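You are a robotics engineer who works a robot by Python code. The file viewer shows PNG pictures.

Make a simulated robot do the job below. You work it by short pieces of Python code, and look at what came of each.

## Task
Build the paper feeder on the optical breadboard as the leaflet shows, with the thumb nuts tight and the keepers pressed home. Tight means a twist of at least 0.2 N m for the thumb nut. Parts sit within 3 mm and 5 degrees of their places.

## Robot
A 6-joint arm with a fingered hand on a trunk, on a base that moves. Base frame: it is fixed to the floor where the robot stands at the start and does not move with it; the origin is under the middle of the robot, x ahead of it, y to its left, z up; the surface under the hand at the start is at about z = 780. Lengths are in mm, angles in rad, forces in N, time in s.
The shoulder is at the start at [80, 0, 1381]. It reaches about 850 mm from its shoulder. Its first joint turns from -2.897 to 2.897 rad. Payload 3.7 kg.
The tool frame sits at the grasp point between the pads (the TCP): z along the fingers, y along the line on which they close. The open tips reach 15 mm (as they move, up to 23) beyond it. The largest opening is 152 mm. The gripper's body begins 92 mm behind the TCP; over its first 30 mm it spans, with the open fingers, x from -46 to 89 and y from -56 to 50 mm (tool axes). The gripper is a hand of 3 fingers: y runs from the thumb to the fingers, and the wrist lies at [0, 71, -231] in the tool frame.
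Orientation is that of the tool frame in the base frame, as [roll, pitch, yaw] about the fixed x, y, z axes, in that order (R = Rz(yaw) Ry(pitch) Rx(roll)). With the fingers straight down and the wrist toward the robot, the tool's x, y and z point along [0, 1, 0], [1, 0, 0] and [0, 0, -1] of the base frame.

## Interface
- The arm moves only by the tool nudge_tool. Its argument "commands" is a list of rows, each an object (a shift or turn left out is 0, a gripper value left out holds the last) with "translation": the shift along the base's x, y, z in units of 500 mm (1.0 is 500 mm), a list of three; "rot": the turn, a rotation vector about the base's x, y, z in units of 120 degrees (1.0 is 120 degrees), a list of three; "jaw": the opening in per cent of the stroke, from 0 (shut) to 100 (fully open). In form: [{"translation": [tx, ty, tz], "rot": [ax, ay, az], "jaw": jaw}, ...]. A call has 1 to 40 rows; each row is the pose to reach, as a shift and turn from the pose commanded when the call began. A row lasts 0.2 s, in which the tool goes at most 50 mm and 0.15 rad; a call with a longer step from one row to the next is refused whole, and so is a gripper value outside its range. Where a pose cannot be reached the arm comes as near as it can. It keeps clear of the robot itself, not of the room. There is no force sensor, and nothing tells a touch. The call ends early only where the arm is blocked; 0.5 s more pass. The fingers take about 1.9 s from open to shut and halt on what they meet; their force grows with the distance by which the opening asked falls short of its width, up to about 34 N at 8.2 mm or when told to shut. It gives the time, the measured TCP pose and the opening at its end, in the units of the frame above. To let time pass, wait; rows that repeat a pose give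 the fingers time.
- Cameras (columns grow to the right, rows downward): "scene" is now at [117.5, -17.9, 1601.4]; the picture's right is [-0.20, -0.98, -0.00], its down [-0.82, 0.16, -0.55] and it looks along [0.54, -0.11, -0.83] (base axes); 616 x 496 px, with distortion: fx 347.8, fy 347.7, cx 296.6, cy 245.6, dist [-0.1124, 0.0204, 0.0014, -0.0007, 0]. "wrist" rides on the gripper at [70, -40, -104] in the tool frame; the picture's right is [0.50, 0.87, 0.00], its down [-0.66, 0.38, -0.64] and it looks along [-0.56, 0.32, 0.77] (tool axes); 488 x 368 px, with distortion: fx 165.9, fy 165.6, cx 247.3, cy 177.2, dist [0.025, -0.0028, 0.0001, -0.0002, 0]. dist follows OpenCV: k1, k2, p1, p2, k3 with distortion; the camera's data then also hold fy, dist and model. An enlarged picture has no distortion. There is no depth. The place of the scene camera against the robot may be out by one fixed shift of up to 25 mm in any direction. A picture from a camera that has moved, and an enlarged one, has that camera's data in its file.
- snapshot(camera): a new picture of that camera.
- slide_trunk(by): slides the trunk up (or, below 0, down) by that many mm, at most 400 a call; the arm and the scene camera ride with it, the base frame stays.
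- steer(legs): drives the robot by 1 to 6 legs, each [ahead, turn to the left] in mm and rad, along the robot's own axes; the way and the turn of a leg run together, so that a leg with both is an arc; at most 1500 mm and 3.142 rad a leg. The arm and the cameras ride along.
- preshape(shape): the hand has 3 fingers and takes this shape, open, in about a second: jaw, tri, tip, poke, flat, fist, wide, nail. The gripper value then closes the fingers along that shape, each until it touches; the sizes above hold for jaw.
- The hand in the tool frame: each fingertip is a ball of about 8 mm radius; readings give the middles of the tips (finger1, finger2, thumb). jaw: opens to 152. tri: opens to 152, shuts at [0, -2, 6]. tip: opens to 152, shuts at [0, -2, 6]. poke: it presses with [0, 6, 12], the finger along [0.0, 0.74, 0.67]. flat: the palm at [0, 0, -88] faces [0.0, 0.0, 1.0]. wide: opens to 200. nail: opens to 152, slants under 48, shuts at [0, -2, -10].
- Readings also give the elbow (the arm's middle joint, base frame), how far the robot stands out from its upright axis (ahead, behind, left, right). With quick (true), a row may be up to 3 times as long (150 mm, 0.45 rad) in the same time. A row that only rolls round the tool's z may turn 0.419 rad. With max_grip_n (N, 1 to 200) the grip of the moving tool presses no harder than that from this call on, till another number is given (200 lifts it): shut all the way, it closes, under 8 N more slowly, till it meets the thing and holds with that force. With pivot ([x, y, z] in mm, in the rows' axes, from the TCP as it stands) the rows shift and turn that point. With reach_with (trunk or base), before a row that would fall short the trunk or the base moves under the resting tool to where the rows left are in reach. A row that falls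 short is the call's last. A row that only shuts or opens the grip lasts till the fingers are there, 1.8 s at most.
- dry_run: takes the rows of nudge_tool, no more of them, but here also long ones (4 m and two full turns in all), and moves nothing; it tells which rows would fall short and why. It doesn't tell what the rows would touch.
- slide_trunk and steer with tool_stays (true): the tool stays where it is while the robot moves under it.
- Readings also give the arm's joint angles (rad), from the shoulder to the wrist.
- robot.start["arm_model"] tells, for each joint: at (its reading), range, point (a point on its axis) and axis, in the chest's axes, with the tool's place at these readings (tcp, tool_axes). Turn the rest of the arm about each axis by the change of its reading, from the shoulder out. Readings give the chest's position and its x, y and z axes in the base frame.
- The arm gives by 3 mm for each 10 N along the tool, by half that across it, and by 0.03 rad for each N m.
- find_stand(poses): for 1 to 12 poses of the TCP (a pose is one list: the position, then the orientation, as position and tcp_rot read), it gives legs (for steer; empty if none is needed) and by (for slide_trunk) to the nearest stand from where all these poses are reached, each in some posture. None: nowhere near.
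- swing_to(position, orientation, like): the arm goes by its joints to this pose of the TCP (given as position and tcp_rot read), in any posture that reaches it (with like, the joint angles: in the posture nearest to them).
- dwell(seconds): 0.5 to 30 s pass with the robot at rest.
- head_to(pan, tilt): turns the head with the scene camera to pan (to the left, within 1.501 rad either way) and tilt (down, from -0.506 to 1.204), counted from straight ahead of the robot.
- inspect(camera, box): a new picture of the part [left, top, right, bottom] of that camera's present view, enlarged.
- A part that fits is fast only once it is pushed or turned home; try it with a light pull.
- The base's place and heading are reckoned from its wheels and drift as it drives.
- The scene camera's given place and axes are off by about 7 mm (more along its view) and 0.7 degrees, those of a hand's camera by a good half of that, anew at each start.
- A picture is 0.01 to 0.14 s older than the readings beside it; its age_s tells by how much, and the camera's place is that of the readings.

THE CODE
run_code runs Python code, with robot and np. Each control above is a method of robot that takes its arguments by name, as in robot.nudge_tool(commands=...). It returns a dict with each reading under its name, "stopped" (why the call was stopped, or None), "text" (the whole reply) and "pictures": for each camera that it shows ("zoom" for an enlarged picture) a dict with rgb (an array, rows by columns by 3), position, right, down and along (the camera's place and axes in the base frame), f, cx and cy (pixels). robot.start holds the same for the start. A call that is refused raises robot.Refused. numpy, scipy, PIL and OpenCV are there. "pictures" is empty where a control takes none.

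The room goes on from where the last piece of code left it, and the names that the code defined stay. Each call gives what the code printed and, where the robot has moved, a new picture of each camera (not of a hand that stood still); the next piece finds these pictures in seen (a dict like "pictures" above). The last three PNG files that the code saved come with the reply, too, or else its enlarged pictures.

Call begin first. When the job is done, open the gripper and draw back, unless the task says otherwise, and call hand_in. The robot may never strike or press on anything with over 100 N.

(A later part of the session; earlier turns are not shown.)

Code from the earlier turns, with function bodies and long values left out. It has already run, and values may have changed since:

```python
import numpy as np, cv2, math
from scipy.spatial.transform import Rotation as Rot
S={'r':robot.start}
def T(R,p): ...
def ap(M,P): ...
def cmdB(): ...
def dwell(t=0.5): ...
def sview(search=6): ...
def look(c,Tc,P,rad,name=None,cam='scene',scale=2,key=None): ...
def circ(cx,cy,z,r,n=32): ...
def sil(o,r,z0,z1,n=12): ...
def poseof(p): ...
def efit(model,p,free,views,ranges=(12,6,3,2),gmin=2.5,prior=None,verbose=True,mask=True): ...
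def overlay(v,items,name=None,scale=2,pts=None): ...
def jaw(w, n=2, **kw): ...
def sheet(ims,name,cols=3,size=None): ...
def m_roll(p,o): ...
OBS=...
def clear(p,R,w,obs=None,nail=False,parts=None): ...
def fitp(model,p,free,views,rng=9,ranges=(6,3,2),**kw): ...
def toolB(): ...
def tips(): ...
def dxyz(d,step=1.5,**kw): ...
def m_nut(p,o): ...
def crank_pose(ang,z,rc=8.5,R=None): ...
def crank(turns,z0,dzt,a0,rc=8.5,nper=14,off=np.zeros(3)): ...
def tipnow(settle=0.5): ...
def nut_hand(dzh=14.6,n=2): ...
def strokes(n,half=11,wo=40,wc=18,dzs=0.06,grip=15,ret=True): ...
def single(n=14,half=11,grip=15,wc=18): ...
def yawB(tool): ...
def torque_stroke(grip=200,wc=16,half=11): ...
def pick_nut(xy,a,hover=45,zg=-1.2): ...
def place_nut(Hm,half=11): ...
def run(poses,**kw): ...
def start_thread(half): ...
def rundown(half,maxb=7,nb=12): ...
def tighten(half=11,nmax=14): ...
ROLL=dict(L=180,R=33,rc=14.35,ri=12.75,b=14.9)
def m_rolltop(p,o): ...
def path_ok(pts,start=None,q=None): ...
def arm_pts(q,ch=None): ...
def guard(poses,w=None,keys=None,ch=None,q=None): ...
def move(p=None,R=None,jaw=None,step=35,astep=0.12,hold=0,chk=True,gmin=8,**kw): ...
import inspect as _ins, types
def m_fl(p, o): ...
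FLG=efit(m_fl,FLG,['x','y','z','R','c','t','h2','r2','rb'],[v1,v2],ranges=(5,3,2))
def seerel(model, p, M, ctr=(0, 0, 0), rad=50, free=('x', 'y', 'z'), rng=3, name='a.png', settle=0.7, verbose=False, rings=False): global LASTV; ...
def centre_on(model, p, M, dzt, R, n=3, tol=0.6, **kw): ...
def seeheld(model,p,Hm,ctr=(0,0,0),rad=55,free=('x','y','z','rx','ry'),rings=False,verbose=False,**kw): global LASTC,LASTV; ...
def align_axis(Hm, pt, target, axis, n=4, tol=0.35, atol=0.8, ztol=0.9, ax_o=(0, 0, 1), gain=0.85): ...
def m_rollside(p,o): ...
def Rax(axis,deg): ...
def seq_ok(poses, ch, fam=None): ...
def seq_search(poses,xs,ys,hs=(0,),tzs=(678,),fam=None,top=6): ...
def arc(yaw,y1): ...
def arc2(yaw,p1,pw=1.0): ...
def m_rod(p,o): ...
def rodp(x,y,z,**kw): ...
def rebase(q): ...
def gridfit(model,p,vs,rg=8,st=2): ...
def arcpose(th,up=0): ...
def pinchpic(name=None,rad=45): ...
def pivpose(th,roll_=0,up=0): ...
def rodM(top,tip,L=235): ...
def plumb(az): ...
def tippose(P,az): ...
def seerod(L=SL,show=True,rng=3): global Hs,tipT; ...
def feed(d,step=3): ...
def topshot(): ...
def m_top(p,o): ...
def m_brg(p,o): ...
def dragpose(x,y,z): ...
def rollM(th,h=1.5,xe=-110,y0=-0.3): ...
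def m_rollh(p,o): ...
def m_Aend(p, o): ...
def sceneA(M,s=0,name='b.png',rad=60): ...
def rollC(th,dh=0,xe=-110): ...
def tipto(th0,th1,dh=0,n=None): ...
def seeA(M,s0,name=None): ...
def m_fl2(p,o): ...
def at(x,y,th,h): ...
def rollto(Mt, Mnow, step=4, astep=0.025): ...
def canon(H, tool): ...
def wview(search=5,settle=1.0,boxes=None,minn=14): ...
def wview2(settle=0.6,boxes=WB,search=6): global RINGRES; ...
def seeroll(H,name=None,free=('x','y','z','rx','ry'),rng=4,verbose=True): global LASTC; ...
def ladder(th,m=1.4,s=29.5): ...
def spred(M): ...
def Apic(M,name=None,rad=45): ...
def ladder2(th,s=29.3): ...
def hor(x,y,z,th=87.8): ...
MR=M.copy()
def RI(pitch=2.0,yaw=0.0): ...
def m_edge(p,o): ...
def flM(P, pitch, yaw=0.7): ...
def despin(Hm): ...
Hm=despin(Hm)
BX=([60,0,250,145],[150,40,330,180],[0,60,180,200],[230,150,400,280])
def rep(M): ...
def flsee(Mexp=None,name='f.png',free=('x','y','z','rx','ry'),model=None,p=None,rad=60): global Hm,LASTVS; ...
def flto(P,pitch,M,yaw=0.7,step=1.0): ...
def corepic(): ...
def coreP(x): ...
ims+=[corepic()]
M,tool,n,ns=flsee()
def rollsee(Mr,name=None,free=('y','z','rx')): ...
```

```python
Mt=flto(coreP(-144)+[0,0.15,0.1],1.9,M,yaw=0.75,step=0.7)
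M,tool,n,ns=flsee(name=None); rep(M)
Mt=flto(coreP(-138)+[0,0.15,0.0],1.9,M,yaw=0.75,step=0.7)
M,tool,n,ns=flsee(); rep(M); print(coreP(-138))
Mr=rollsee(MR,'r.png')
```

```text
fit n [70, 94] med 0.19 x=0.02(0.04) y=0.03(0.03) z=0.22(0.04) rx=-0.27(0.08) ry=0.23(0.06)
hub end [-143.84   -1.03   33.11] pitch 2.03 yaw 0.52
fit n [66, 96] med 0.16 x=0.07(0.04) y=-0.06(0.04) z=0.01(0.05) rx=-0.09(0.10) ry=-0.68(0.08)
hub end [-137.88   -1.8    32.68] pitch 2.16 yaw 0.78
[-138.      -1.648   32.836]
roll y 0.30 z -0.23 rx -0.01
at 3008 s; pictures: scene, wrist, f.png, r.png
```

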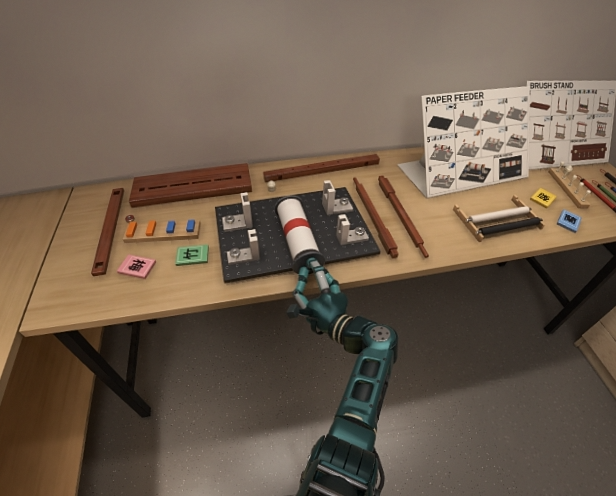

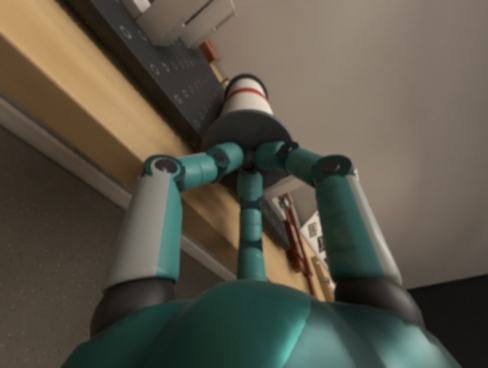

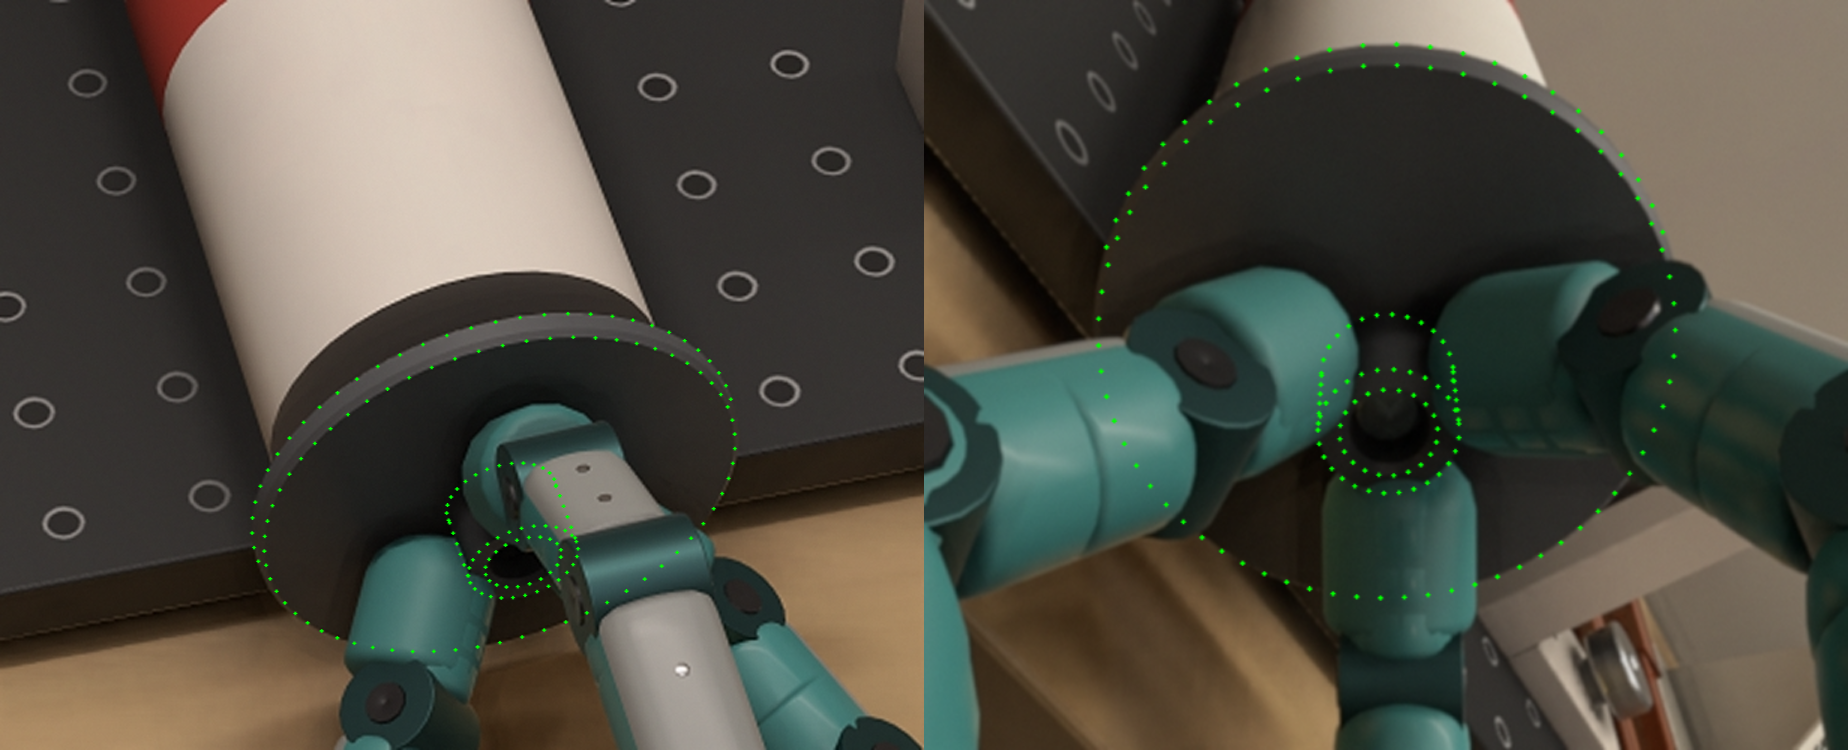

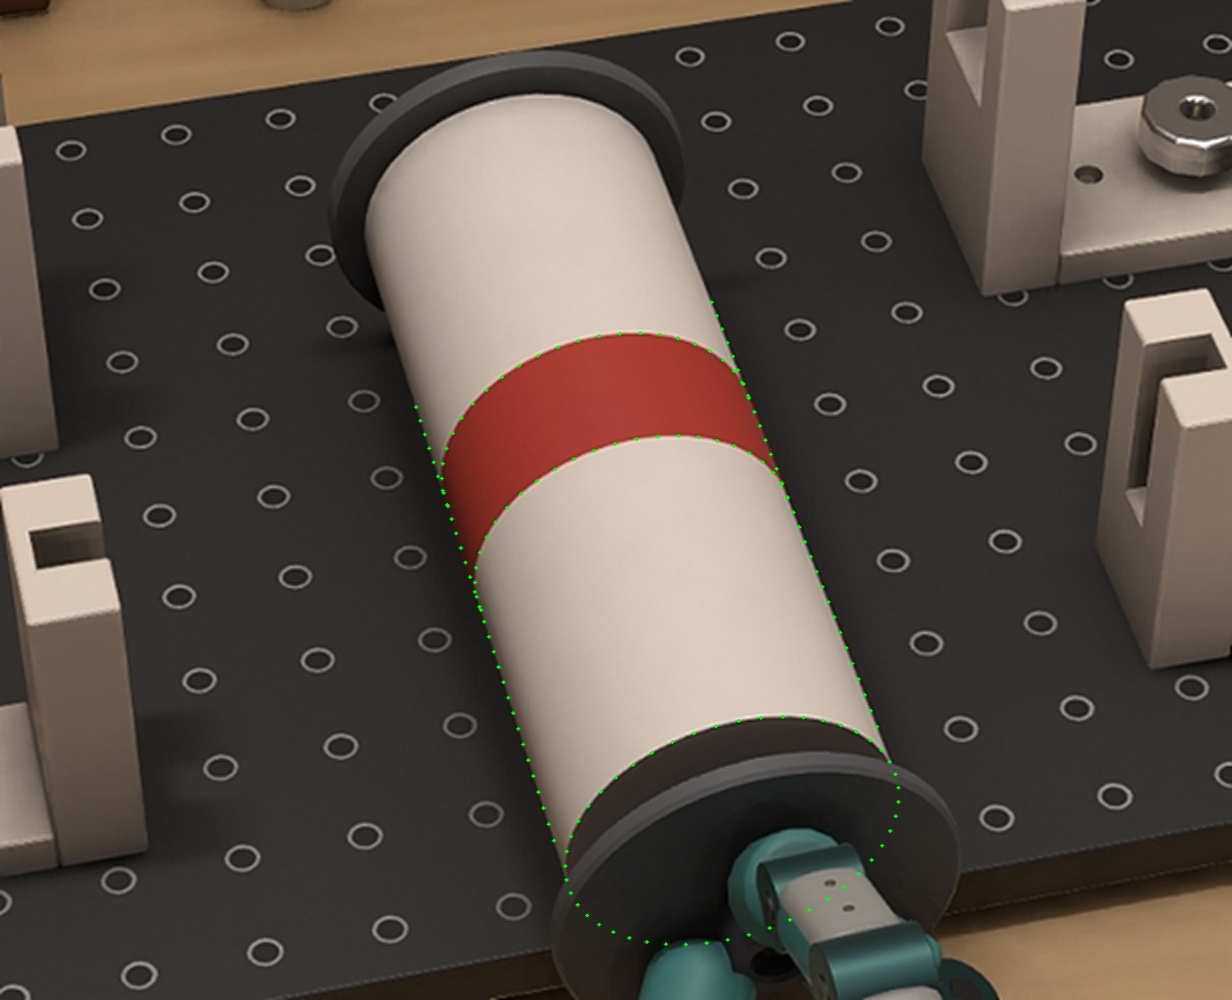

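```python
Mt=flto(coreP(-131)+[0,0.25,0.1],1.9,M,yaw=0.75,step=0.8)
M,tool,n,ns=flsee(name=None); rep(M); Mr=rollsee(MR)
Mt=flto(coreP(-124.6)+[0,0.25,0.1],1.9,M,yaw=0.75,step=0.8)
M,tool,n,ns=flsee(); rep(M); print(coreP(-124.4))
Mr=rollsee(MR,'r.png'); print(tips())
```

```text
fit n [74, 93] med 0.13 x=-0.17(0.04) y=-0.00(0.04) z=-0.03(0.07) rx=0.18(0.13) ry=0.71(0.12)
hub end [-130.31   -1.96   33.38] pitch 1.41 yaw 0.58
roll y 0.08 z -0.14 rx -0.10
fit n [75, 83] med 0.14 x=0.11(0.04) y=-0.05(0.04) z=-0.02(0.08) rx=-0.10(0.13) ry=-0.51(0.13)
hub end [-125.03   -1.24   33.06] pitch 1.95 yaw 0.75
[-124.4     -1.475   33.268]
roll y 0.25 z 0.63 rx -0.00
w 23.0 r [13.6 13.7 16.2] z [3.1 3.5 4.2]
at 3013 s; pictures: scene, wrist, f.png, r.png
```

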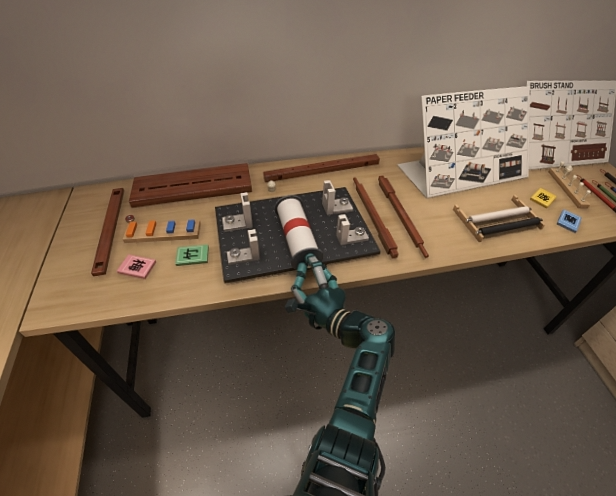

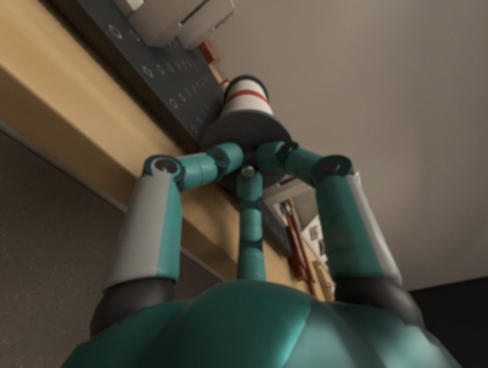

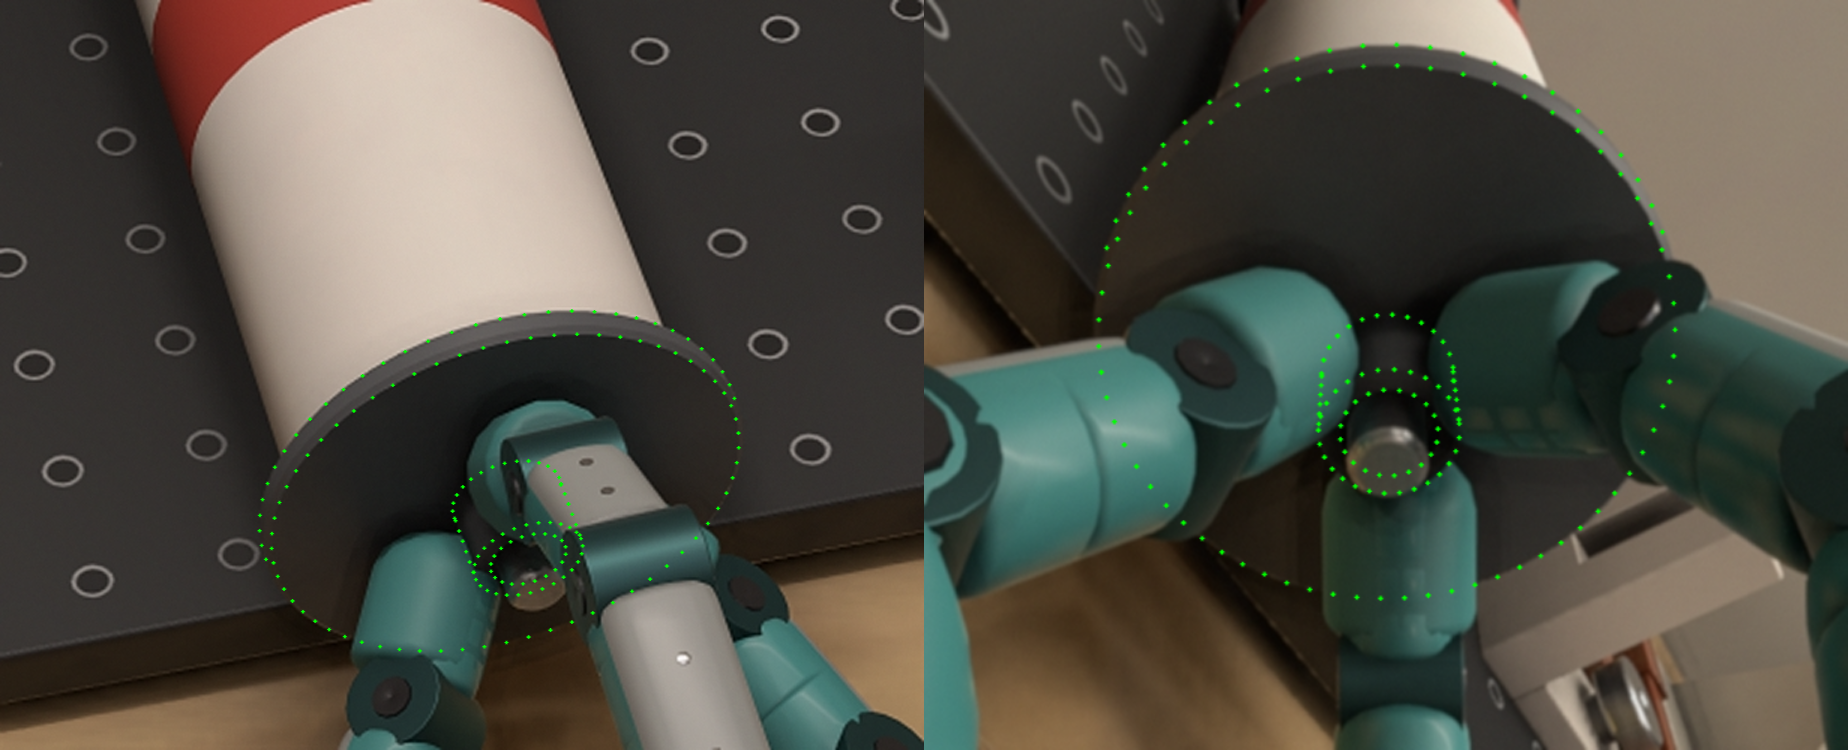

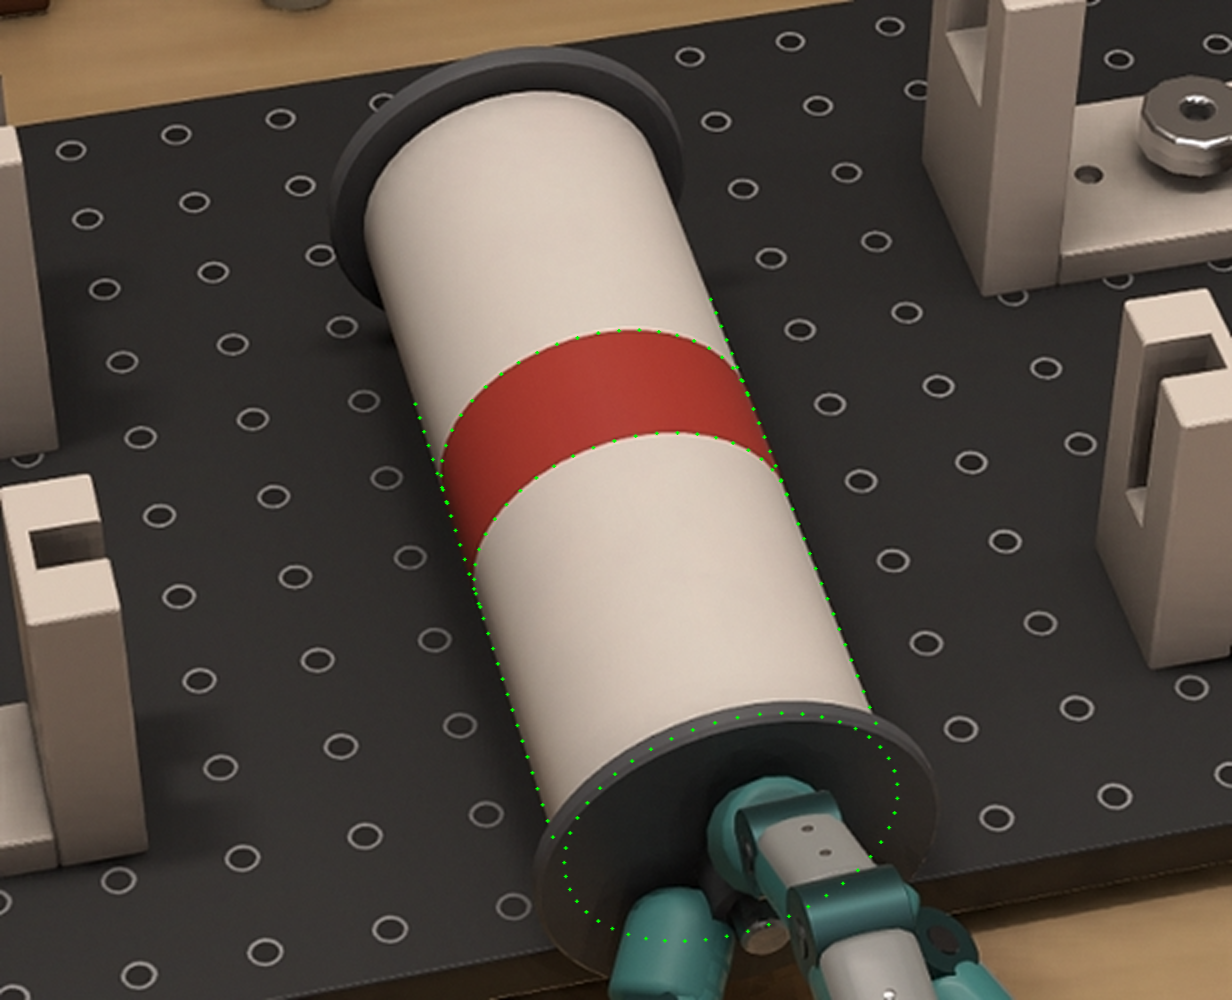

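```python
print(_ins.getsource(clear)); 
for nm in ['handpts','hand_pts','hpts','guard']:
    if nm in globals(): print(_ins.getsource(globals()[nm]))
print(OBS.keys())
for hubx,zz,pit in [(-162,32.0,1.9),(-147,40,0),(-140,40,0)]:
    for dp in (0,-2,-4):
        for lead in (0,10):
            R=RI(pit+dp,0.7); p=np.array([hubx+2.5-lead,-2,zz])
            print(hubx,dp,lead,[clear(p,R,w,['table','board'],nail=True) for w in (26,34,40)])
```

```text
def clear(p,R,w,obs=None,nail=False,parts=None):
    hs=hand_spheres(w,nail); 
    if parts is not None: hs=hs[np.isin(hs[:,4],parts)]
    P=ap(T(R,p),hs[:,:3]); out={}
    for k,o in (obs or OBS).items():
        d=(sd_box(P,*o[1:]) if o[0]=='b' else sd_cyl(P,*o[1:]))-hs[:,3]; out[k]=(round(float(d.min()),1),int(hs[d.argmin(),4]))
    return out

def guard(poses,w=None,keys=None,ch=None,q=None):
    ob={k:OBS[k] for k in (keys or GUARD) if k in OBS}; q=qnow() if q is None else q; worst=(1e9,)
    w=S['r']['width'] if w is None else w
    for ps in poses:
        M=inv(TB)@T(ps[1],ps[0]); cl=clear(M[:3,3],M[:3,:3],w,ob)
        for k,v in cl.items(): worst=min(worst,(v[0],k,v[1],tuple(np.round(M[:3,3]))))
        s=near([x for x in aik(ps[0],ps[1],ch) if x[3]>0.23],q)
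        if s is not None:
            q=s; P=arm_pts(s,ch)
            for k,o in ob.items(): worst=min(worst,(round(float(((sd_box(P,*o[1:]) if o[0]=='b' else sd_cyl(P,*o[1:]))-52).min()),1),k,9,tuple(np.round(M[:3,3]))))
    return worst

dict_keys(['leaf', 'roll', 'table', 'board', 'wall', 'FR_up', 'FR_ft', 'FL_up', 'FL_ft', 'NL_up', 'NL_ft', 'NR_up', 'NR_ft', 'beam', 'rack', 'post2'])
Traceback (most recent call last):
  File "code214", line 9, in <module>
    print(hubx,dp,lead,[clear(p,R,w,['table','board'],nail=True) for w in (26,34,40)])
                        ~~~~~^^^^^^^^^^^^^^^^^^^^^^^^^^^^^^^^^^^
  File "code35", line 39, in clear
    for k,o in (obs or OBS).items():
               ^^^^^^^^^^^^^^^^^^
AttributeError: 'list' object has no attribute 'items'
at 3013 s; pictures: none, as the robot has not moved
```

```python
ob={k:OBS[k] for k in ('table','board')}
for hubx,zz,pit in [(-162,32.0,1.9),(-147,40,0),(-140,40,0)]:
    for dp in (0,-2,-4):
        for lead in (0,10):
            R=RI(pit+dp,0.7); p=np.array([hubx+2.5-lead,-2,zz])
            print(hubx,dp,lead,[clear(p,R,w,ob,nail=True) for w in (26,34,40)])
```

```text
-162 0 0 [{'table': (5.2, 2), 'board': (29.0, 1)}, {'table': (4.0, 1), 'board': (28.0, 1)}, {'table': (3.3, 1), 'board': (27.3, 1)}]
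-162 0 10 [{'table': (7.3, 1), 'board': (38.0, 1)}, {'table': (6.7, 1), 'board': (37.0, 1)}, {'table': (6.1, 1), 'board': (36.4, 1)}]
-162 -2 0 [{'table': (6.7, 1), 'board': (29.7, 1)}, {'table': (5.7, 1), 'board': (28.7, 1)}, {'table': (5.1, 1), 'board': (28.0, 1)}]
-162 -2 10 [{'table': (9.3, 1), 'board': (38.5, 1)}, {'table': (8.4, 1), 'board': (37.6, 1)}, {'table': (7.9, 1), 'board': (37.0, 1)}]
-162 -4 0 [{'table': (8.4, 1), 'board': (30.3, 1)}, {'table': (7.5, 1), 'board': (29.3, 1)}, {'table': (6.9, 1), 'board': (28.6, 1)}]
-162 -4 10 [{'table': (10.9, 1), 'board': (39.0, 1)}, {'table': (10.2, 1), 'board': (38.1, 1)}, {'table': (9.7, 1), 'board': (37.5, 1)}]
-147 0 0 [{'table': (14.7, 2), 'board': (20.6, 1)}, {'table': (13.6, 2), 'board': (19.3, 1)}, {'table': (12.9, 2), 'board': (18.5, 1)}]
-147 0 10 [{'table': (14.7, 2), 'board': (28.9, 1)}, {'table': (13.6, 2), 'board': (28.0, 1)}, {'table': (12.9, 2), 'board': (27.2, 1)}]
-147 -2 0 [{'table': (16.3, 2), 'board': (21.5, 1)}, {'table': (15.3, 2), 'board': (20.4, 1)}, {'table': (14.6, 2), 'board': (19.5, 1)}]
-147 -2 10 [{'table': (16.3, 2), 'board': (29.9, 1)}, {'table': (15.3, 2), 'board': (28.9, 1)}, {'table': (14.6, 2), 'board': (28.2, 1)}]
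-147 -4 0 [{'table': (17.9, 2), 'board': (22.5, 1)}, {'table': (17.0, 2), 'board': (21.4, 1)}, {'table': (16.3, 2), 'board': (20.6, 1)}]
-147 -4 10 [{'table': (17.9, 2), 'board': (30.8, 1)}, {'table': (17.0, 2), 'board': (29.8, 1)}, {'table': (16.3, 1), 'board': (29.1, 1)}]
-140 0 0 [{'table': (14.7, 2), 'board': (15.5, 1)}, {'table': (13.6, 2), 'board': (14.0, 1)}, {'table': (12.9, 2), 'board': (12.9, 1)}]
-140 0 10 [{'table': (14.7, 2), 'board': (23.0, 1)}, {'table': (13.6, 2), 'board': (21.8, 1)}, {'table': (12.9, 2), 'board': (21.0, 1)}]
-140 -2 0 [{'table': (16.3, 2), 'board': (16.4, 1)}, {'table': (15.3, 2), 'board': (15.0, 1)}, {'table': (14.6, 2), 'board': (14.0, 1)}]
-140 -2 10 [{'table': (16.3, 2), 'board': (23.9, 1)}, {'table': (15.3, 2), 'board': (22.8, 1)}, {'table': (14.6, 2), 'board': (22.1, 1)}]
-140 -4 0 [{'table': (17.9, 2), 'board': (17.4, 1)}, {'table': (17.0, 2), 'board': (16.0, 1)}, {'table': (16.3, 2), 'board': (15.0, 1)}]
-140 -4 10 [{'table': (17.9, 2), 'board': (24.9, 1)}, {'table': (17.0, 2), 'board': (23.9, 1)}, {'table': (16.3, 2), 'board': (23.1, 1)}]
at 3013 s; pictures: none, as the robot has not moved
```

```python
Mt=flto([-123.8,-1.3,37],0.9,M,yaw=0.75,step=0.8)
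M,tool,n,ns=flsee(name=None); rep(M); print(tips())
Mt=flto([-123.0,-1.3,41.3],-0.45,M,yaw=0.75,step=0.8)
M,tool,n,ns=flsee(); rep(M); print(tips()); print(Hm)
a_=-M[:3,2]; Mr=T(Rot.align_vectors([a_],[MR[:3,2]])[0].as_matrix()@MR[:3,:3],ap(M,[0,0,-5.]))
Mr=rollsee(Mr,'r.png',free=('x','y','z','rx','ry')); print(Mr)
```

```text
fit n [74, 87] med 0.13 x=-0.15(0.04) y=0.08(0.03) z=-0.07(0.08) rx=0.19(0.11) ry=0.48(0.11)
hub end [-123.4    -1.36   36.63] pitch 0.72 yaw 0.65
w 23.0 r [13.6 13.7 16.2] z [3.1 3.5 4.2]
fit n [78, 98] med 0.14 x=-0.03(0.04) y=0.05(0.03) z=-0.15(0.07) rx=0.11(0.11) ry=0.47(0.11)
hub end [-123.41   -0.57   41.06] pitch -1.00 yaw 0.86
w 22.9 r [13.6 13.8 16.2] z [3.1 3.6 4.2]
[[ 0.998  0.     0.057 -0.511]
 [ 0.001 -1.    -0.009 -1.783]
 [ 0.057  0.009 -0.998 13.201]
 [ 0.     0.     0.     1.   ]]
roll x 1.28 y -0.07 z 2.09 rx 0.32 ry -0.53
[[  -0.008   -0.009    1.    -141.337]
 [  -0.001    1.       0.009   -0.906]
 [  -1.      -0.      -0.008   40.085]
 [   0.       0.       0.       1.   ]]
at 3018 s; pictures: scene, wrist, f.png, r.png
```

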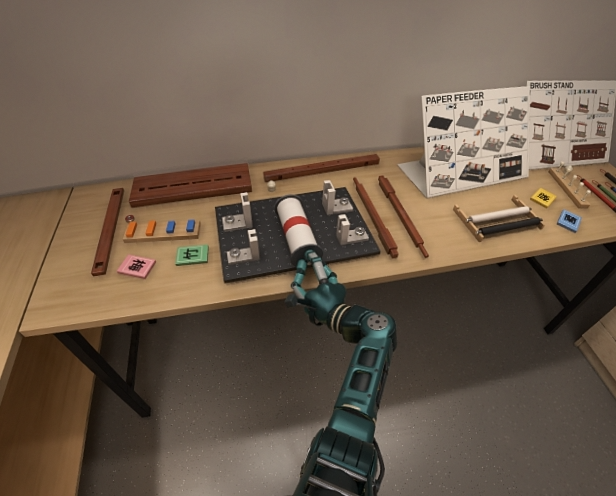

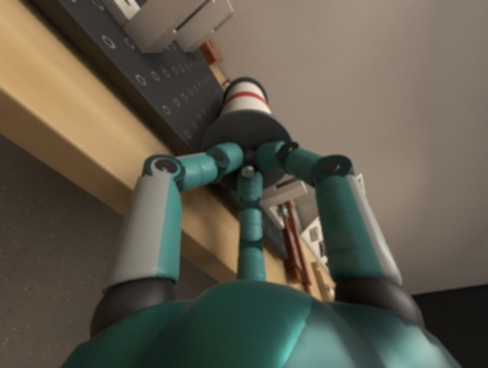

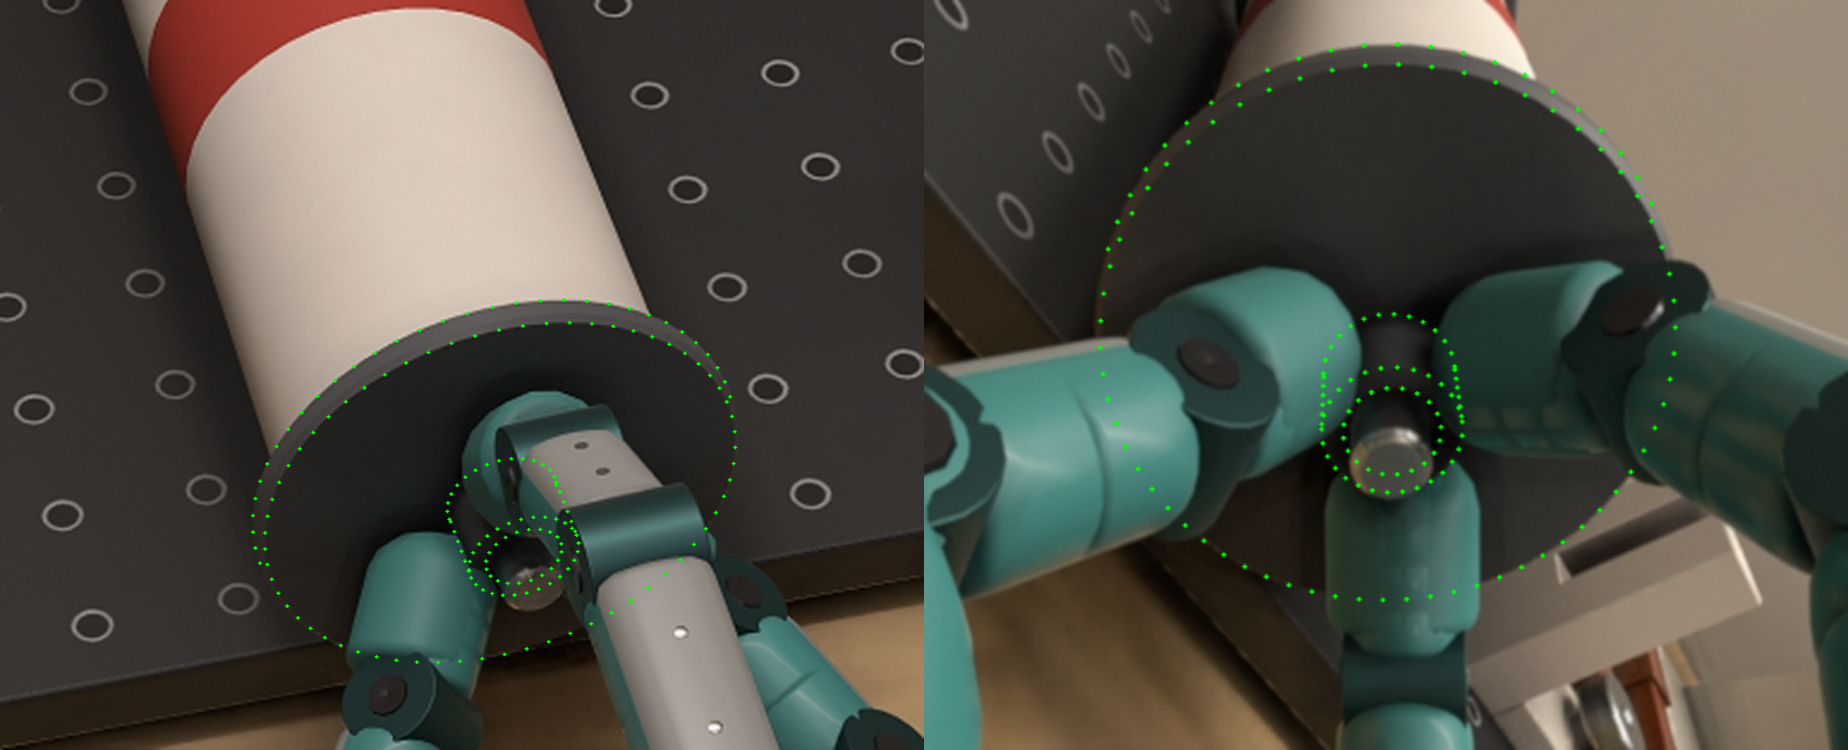

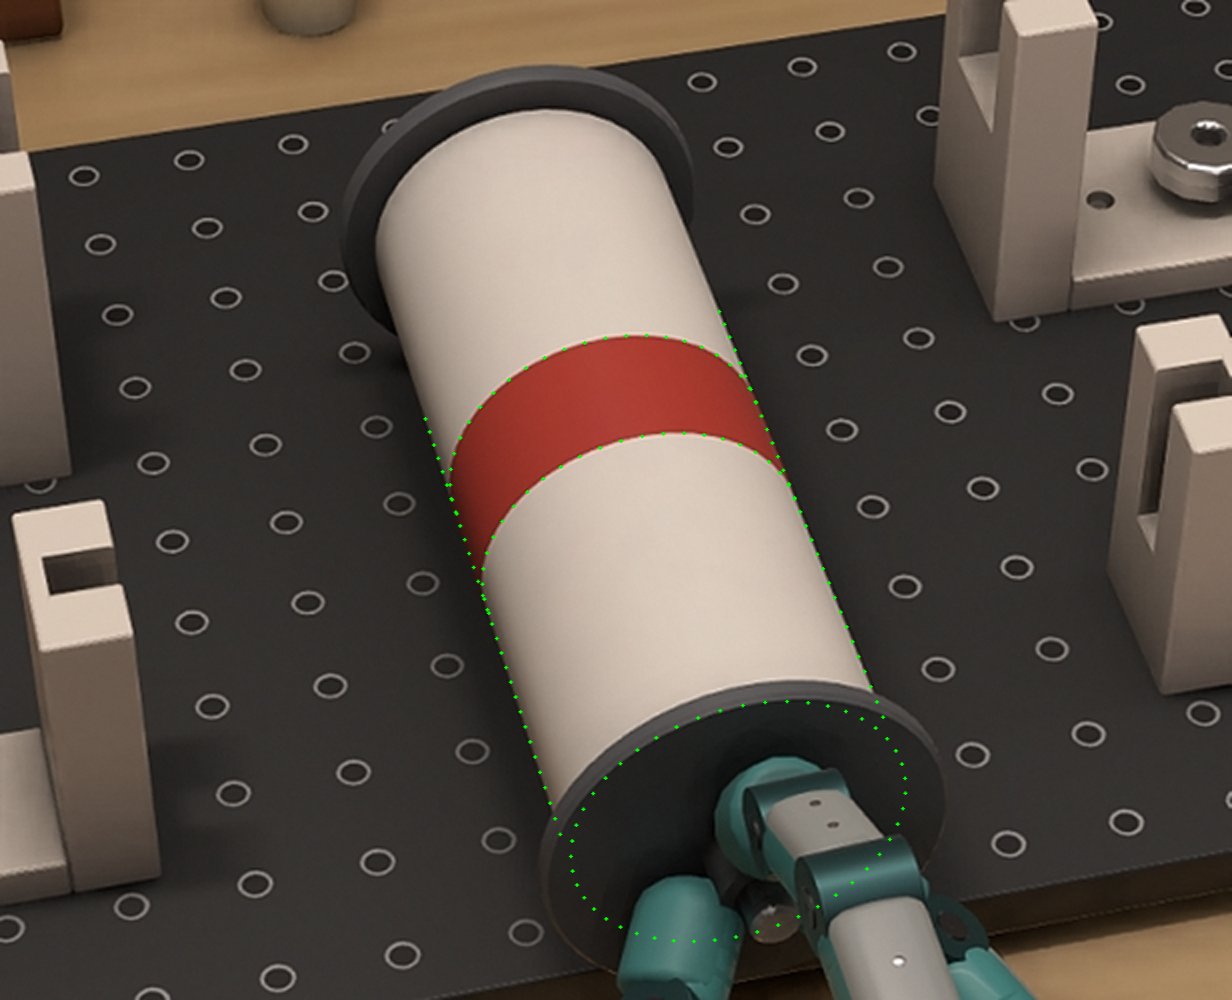

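```python
dxyz([1,-0.3,0.9],step=0.7); dxyz([9,0,0],step=0.8)
M,tool,n,ns=flsee(name=None); rep(M); print(tips())
dxyz([9,0,0],step=0.8)
M,tool,n,ns=flsee(); rep(M); print(tips()); print(Hm)
a_=-M[:3,2]; Mr=T(Rot.align_vectors([a_],[MR[:3,2]])[0].as_matrix()@MR[:3,:3],ap(M,[0,0,-5.]))
Mr=rollsee(Mr,'r.png',free=('x','y','z','rx','ry')); print(Mr)
```

```text
fit n [78, 97] med 0.13 x=-0.05(0.04) y=-0.01(0.03) z=-0.01(0.05) rx=-0.22(0.10) ry=0.13(0.07)
hub end [-112.72   -1.29   42.15] pitch -1.01 yaw 0.62
w 23.0 r [13.6 13.8 16.2] z [3.1 3.6 4.2]
fit n [76, 93] med 0.16 x=0.00(0.04) y=-0.02(0.04) z=-0.14(0.06) rx=-0.05(0.11) ry=-0.21(0.09)
hub end [-105.26   -1.68   41.74] pitch -0.79 yaw 0.68
w 23.0 r [13.6 13.8 16.2] z [3.1 3.6 4.2]
[[ 0.998  0.     0.056 -0.56 ]
 [ 0.001 -1.    -0.014 -1.755]
 [ 0.056  0.014 -0.998 13.349]
 [ 0.     0.     0.     1.   ]]
roll x 0.04 y 0.09 z 0.24 rx -0.03 ry 0.55
[[  -0.023   -0.012    1.    -125.015]
 [  -0.001    1.       0.012   -1.824]
 [  -1.      -0.      -0.023   41.968]
 [   0.       0.       0.       1.   ]]
at 3026 s; pictures: scene, wrist, f.png, r.png
```

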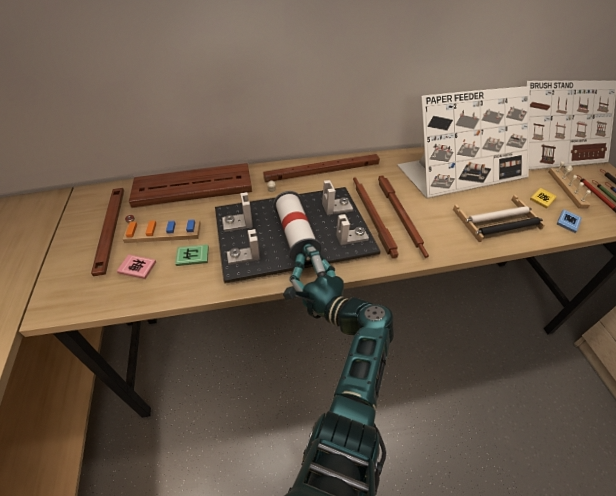

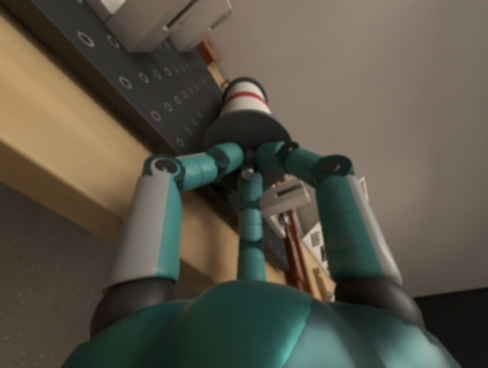

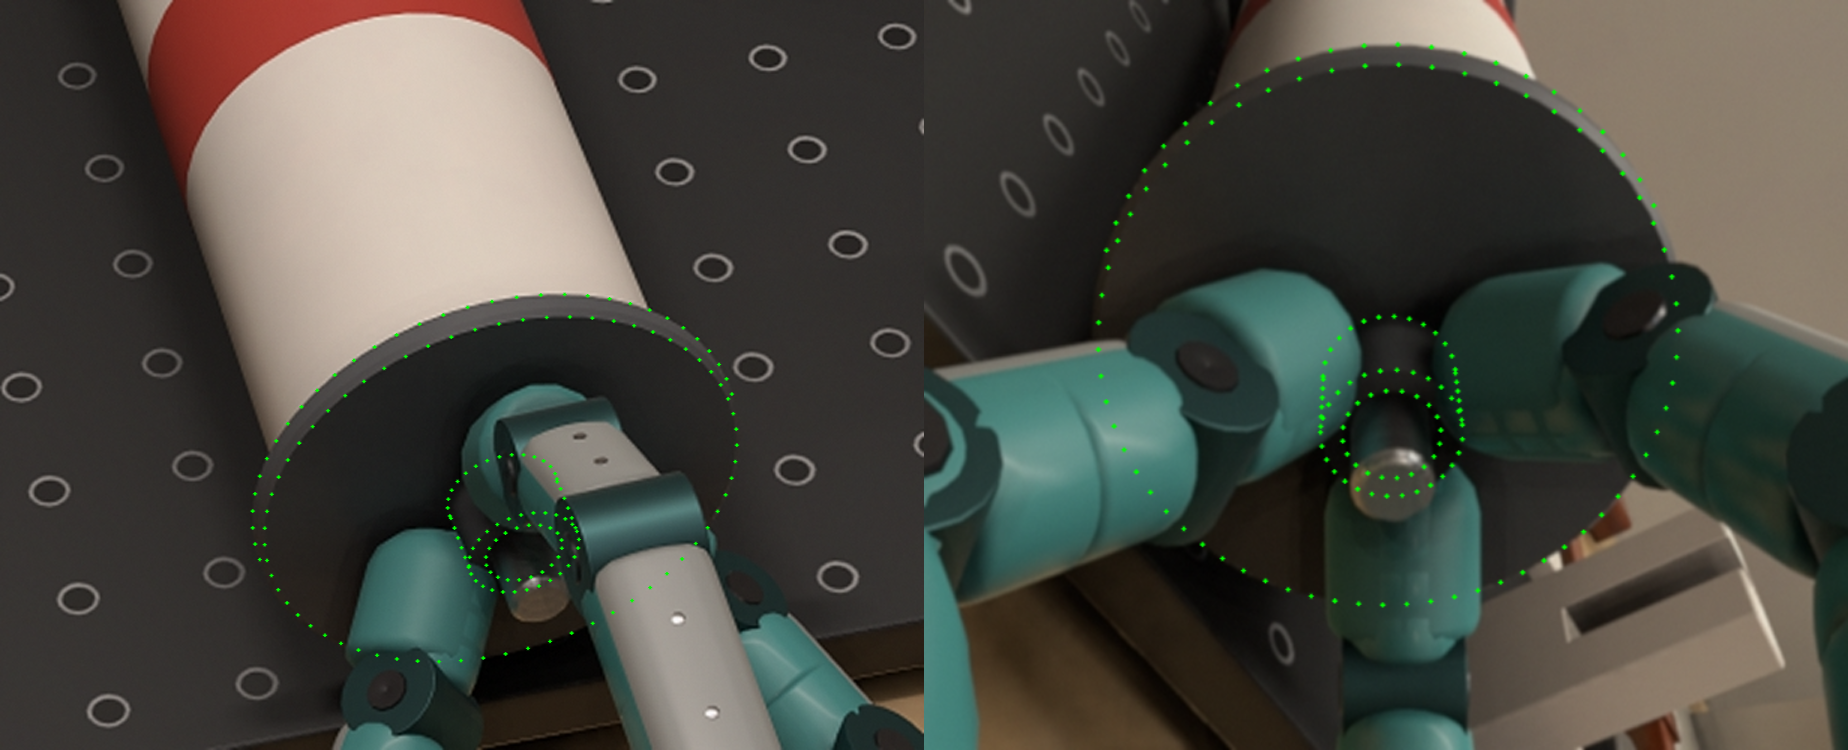

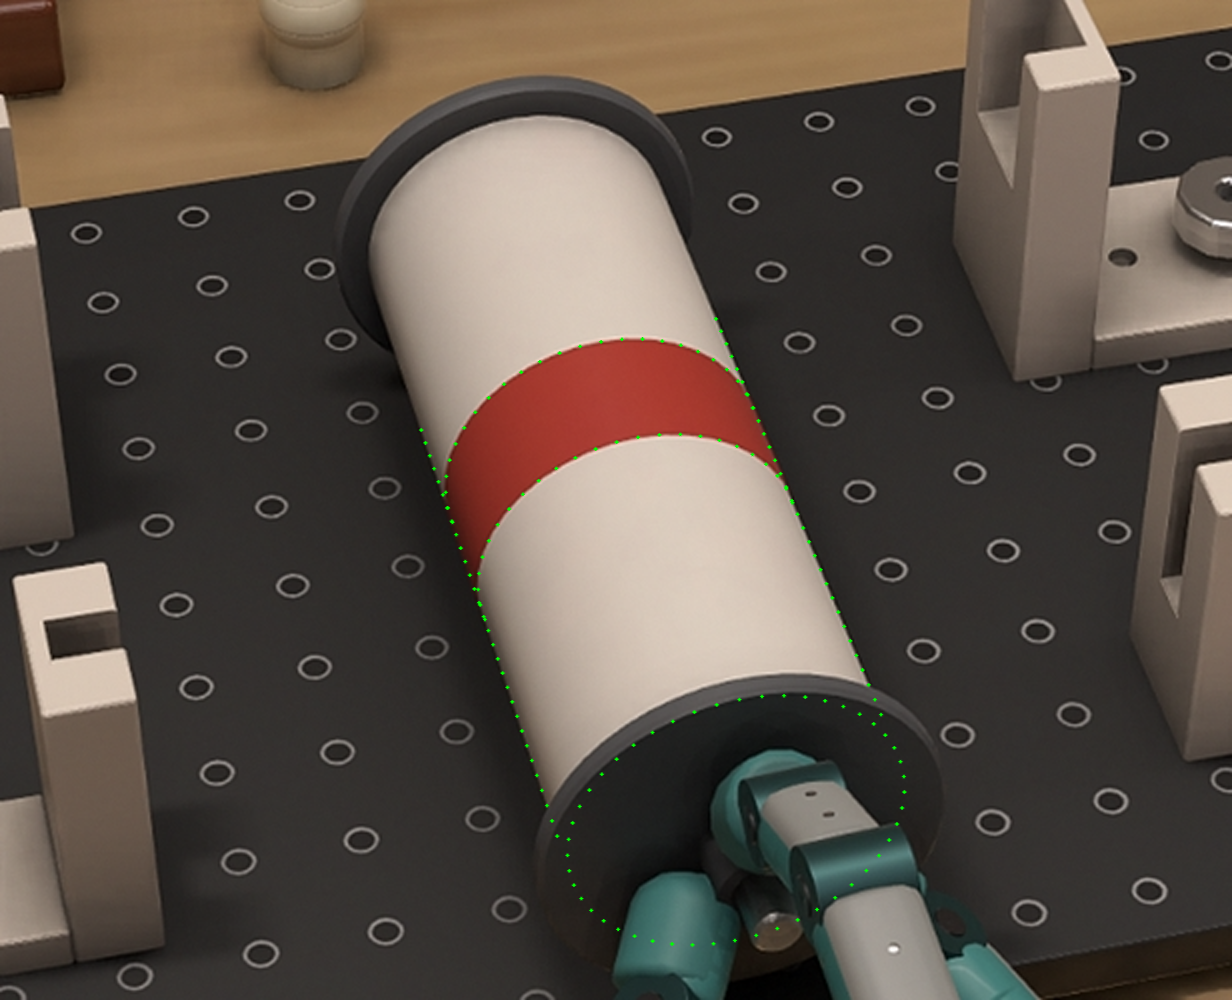

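```python
Mt=flto([-105.0,-1.6,39.9],-0.3,M,yaw=0.7,step=0.5)
M,tool,n,ns=flsee(name=None); rep(M); print(tips())
for w in (16,20,23,26,30,36,42):
    jaw(w); print(w,tips())
M2,tool,n,ns=flsee(name=None); rep(M2)
dxyz([-30,0,0],step=3)
cs,Ts,ns=sview(); v=look(cs,Ts,M2[:3,3],60,None)
q=dict(FLG,M=M2,x=0,y=0,z=0,yaw=0,rx=0,ry=0)
c,Tc,n=wview2(boxes=BX); vw=look(c,Tc,M2[:3,3],55,None,'wrist')
q=efit(m_fl,q,['x','y','z','rx','ry'],[v,vw],ranges=(4,3,2)); MFB=poseof(q); rep(MFB)
sheet([overlay(v,[(m_fl,q)],scale=1.5),overlay(vw,[(m_fl,q)],scale=1.5)],'f.png',cols=2)
```

```text
fit n [76, 92] med 0.17 x=-0.01(0.04) y=-0.00(0.05) z=0.08(0.08) rx=-0.10(0.13) ry=0.00(0.12)
hub end [-104.35   -1.49   40.21] pitch -0.31 yaw 0.60
w 22.9 r [13.6 13.8 16.2] z [3.1 3.6 4.2]
16 w 22.9 r [13.6 13.8 16.2] z [3.1 3.6 4.2]
20 w 24.2 r [13.6 13.8 16.2] z [3.1 3.6 4.2]
23 w 23.9 r [14.9 15.9 17.1] z [3.6 4.4 4.1]
26 w 25.1 r [15.8 15.4 18.1] z [4.  4.7 5.1]
30 w 28.7 r [17.7 18.1 20.7] z [4.4 3.8 4.9]
36 w 37.1 r [26.5 29.5 26. ] z [5.6 6.2 5.3]
42 w 44.2 r [29.9 29.8 30.4] z [5.7 5.9 5.6]
fit n [20, 20] med 0.25 x=0.61(0.14) y=0.17(0.22) z=0.82(0.21) rx=3.63(0.82) ry=-0.64(0.29)
hub end [-105.23    0.39   40.14] pitch -1.48 yaw 4.05
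fit n [13, 18] med 0.19 x=0.23(0.20) y=-0.44(0.11) z=0.27(0.20) rx=1.46(0.35) ry=-0.21(0.24)
hub end [-105.52    0.7    40.32] pitch -2.03 yaw 5.42
at 3038 s; pictures: scene, wrist, f.png
```

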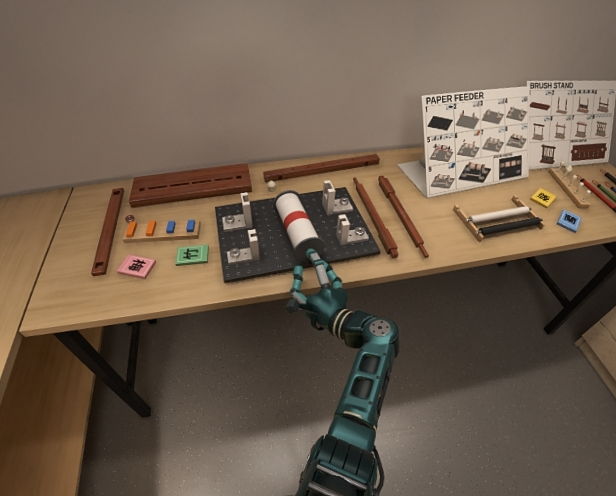

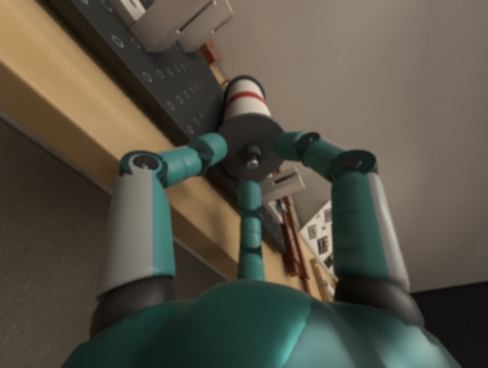

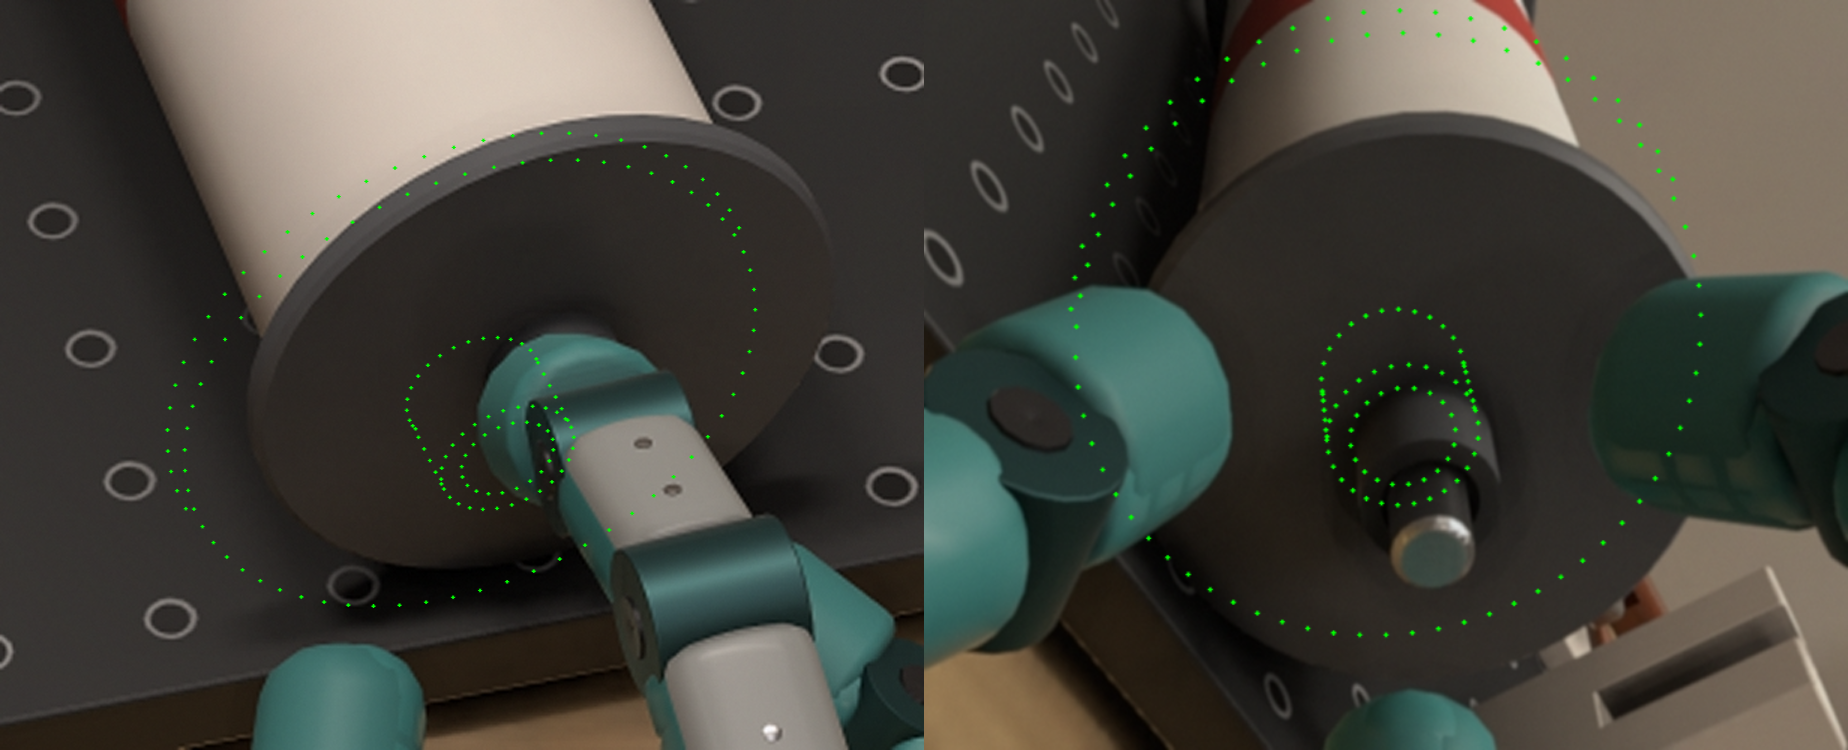

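```python
def spin_pose(x,y,yaw,z=39.7):
    # roll pose: B end centre at (x,y,z), axis horizontal at yaw
    return T(Rax([0,0,1],yaw)@np.array([[0,0,1],[0,1,0],[-1,0,0.]]),[x,y,z])
def m_spin(p,o):
    # frame of the roll; both discs
    E=[circ(0,0,p['L']/2+p['b'],p['R'],48),circ(0,0,p['L']/2-p['b'],p['R'],48)]+sil(o,p['R'],12,p['L']-5,30)
    gB=p.get('gB',0); gA=p.get('gA',0); L=p['L']
    E+=[circ(0,0,-gB-5,39,48),circ(0,0,-gB-1,40,48),circ(0,0,L+gA+4,40,48),circ(0,0,L+gA,39,48)]
    return E,[('c',p['R'],0,L),('c',38.9,-gB-4.98,-gB),('c',39.9,-gB-3.98,-gB-1.02),('c',38.9,L+gA+.02,L+gA+5),('c',39.9,L+gA+1.02,L+gA+3.98)]
def spinsee(Mr,name='r.png',free=('y','z','rx'),rng=12,p=None):
    cs,Ts,ns=sview(); v=look(cs,Ts,ap(Mr,[0,0,90]),135,None)
    q=dict(p or dict(ROLL,gA=0,gB=0),M=Mr,x=0,y=0,z=0,yaw=0,rx=0,ry=0)
    q=fitp(m_spin,q,list(free),[v],rng=rng,verbose=False)
    if name: overlay(v,[(m_spin,q)],name,scale=2)
    Mq=poseof(q); print('spindle B end',Mq[:3,3].round(2),'yaw %.2f'%np.degrees(np.arctan2(Mq[1,2],Mq[0,2])),'A end',ap(Mq,[0,0,180]).round(2),' '.join('%s %.2f'%(k,q[k]) for k in free if k in('gA','gB')))
    return Mq
Ms=spinsee(spin_pose(-124,-13,4.3)); dwell(2); Ms=spinsee(Ms); dwell(3); Ms=spinsee(Ms,free=('y','z','rx','gA','gB'))
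```

```text
spindle B end [-124.8   -12.02   41.95] yaw 4.33 A end [54.68  1.59 41.95] 
spindle B end [-125.65  -11.86   42.7 ] yaw 4.37 A end [53.83  1.86 42.7 ] 
spindle B end [-126.44  -11.7    43.45] yaw 4.39 A end [53.04  2.06 43.45] gA -0.47 gB -1.00
at 3043 s; pictures: scene, wrist, r.png
```

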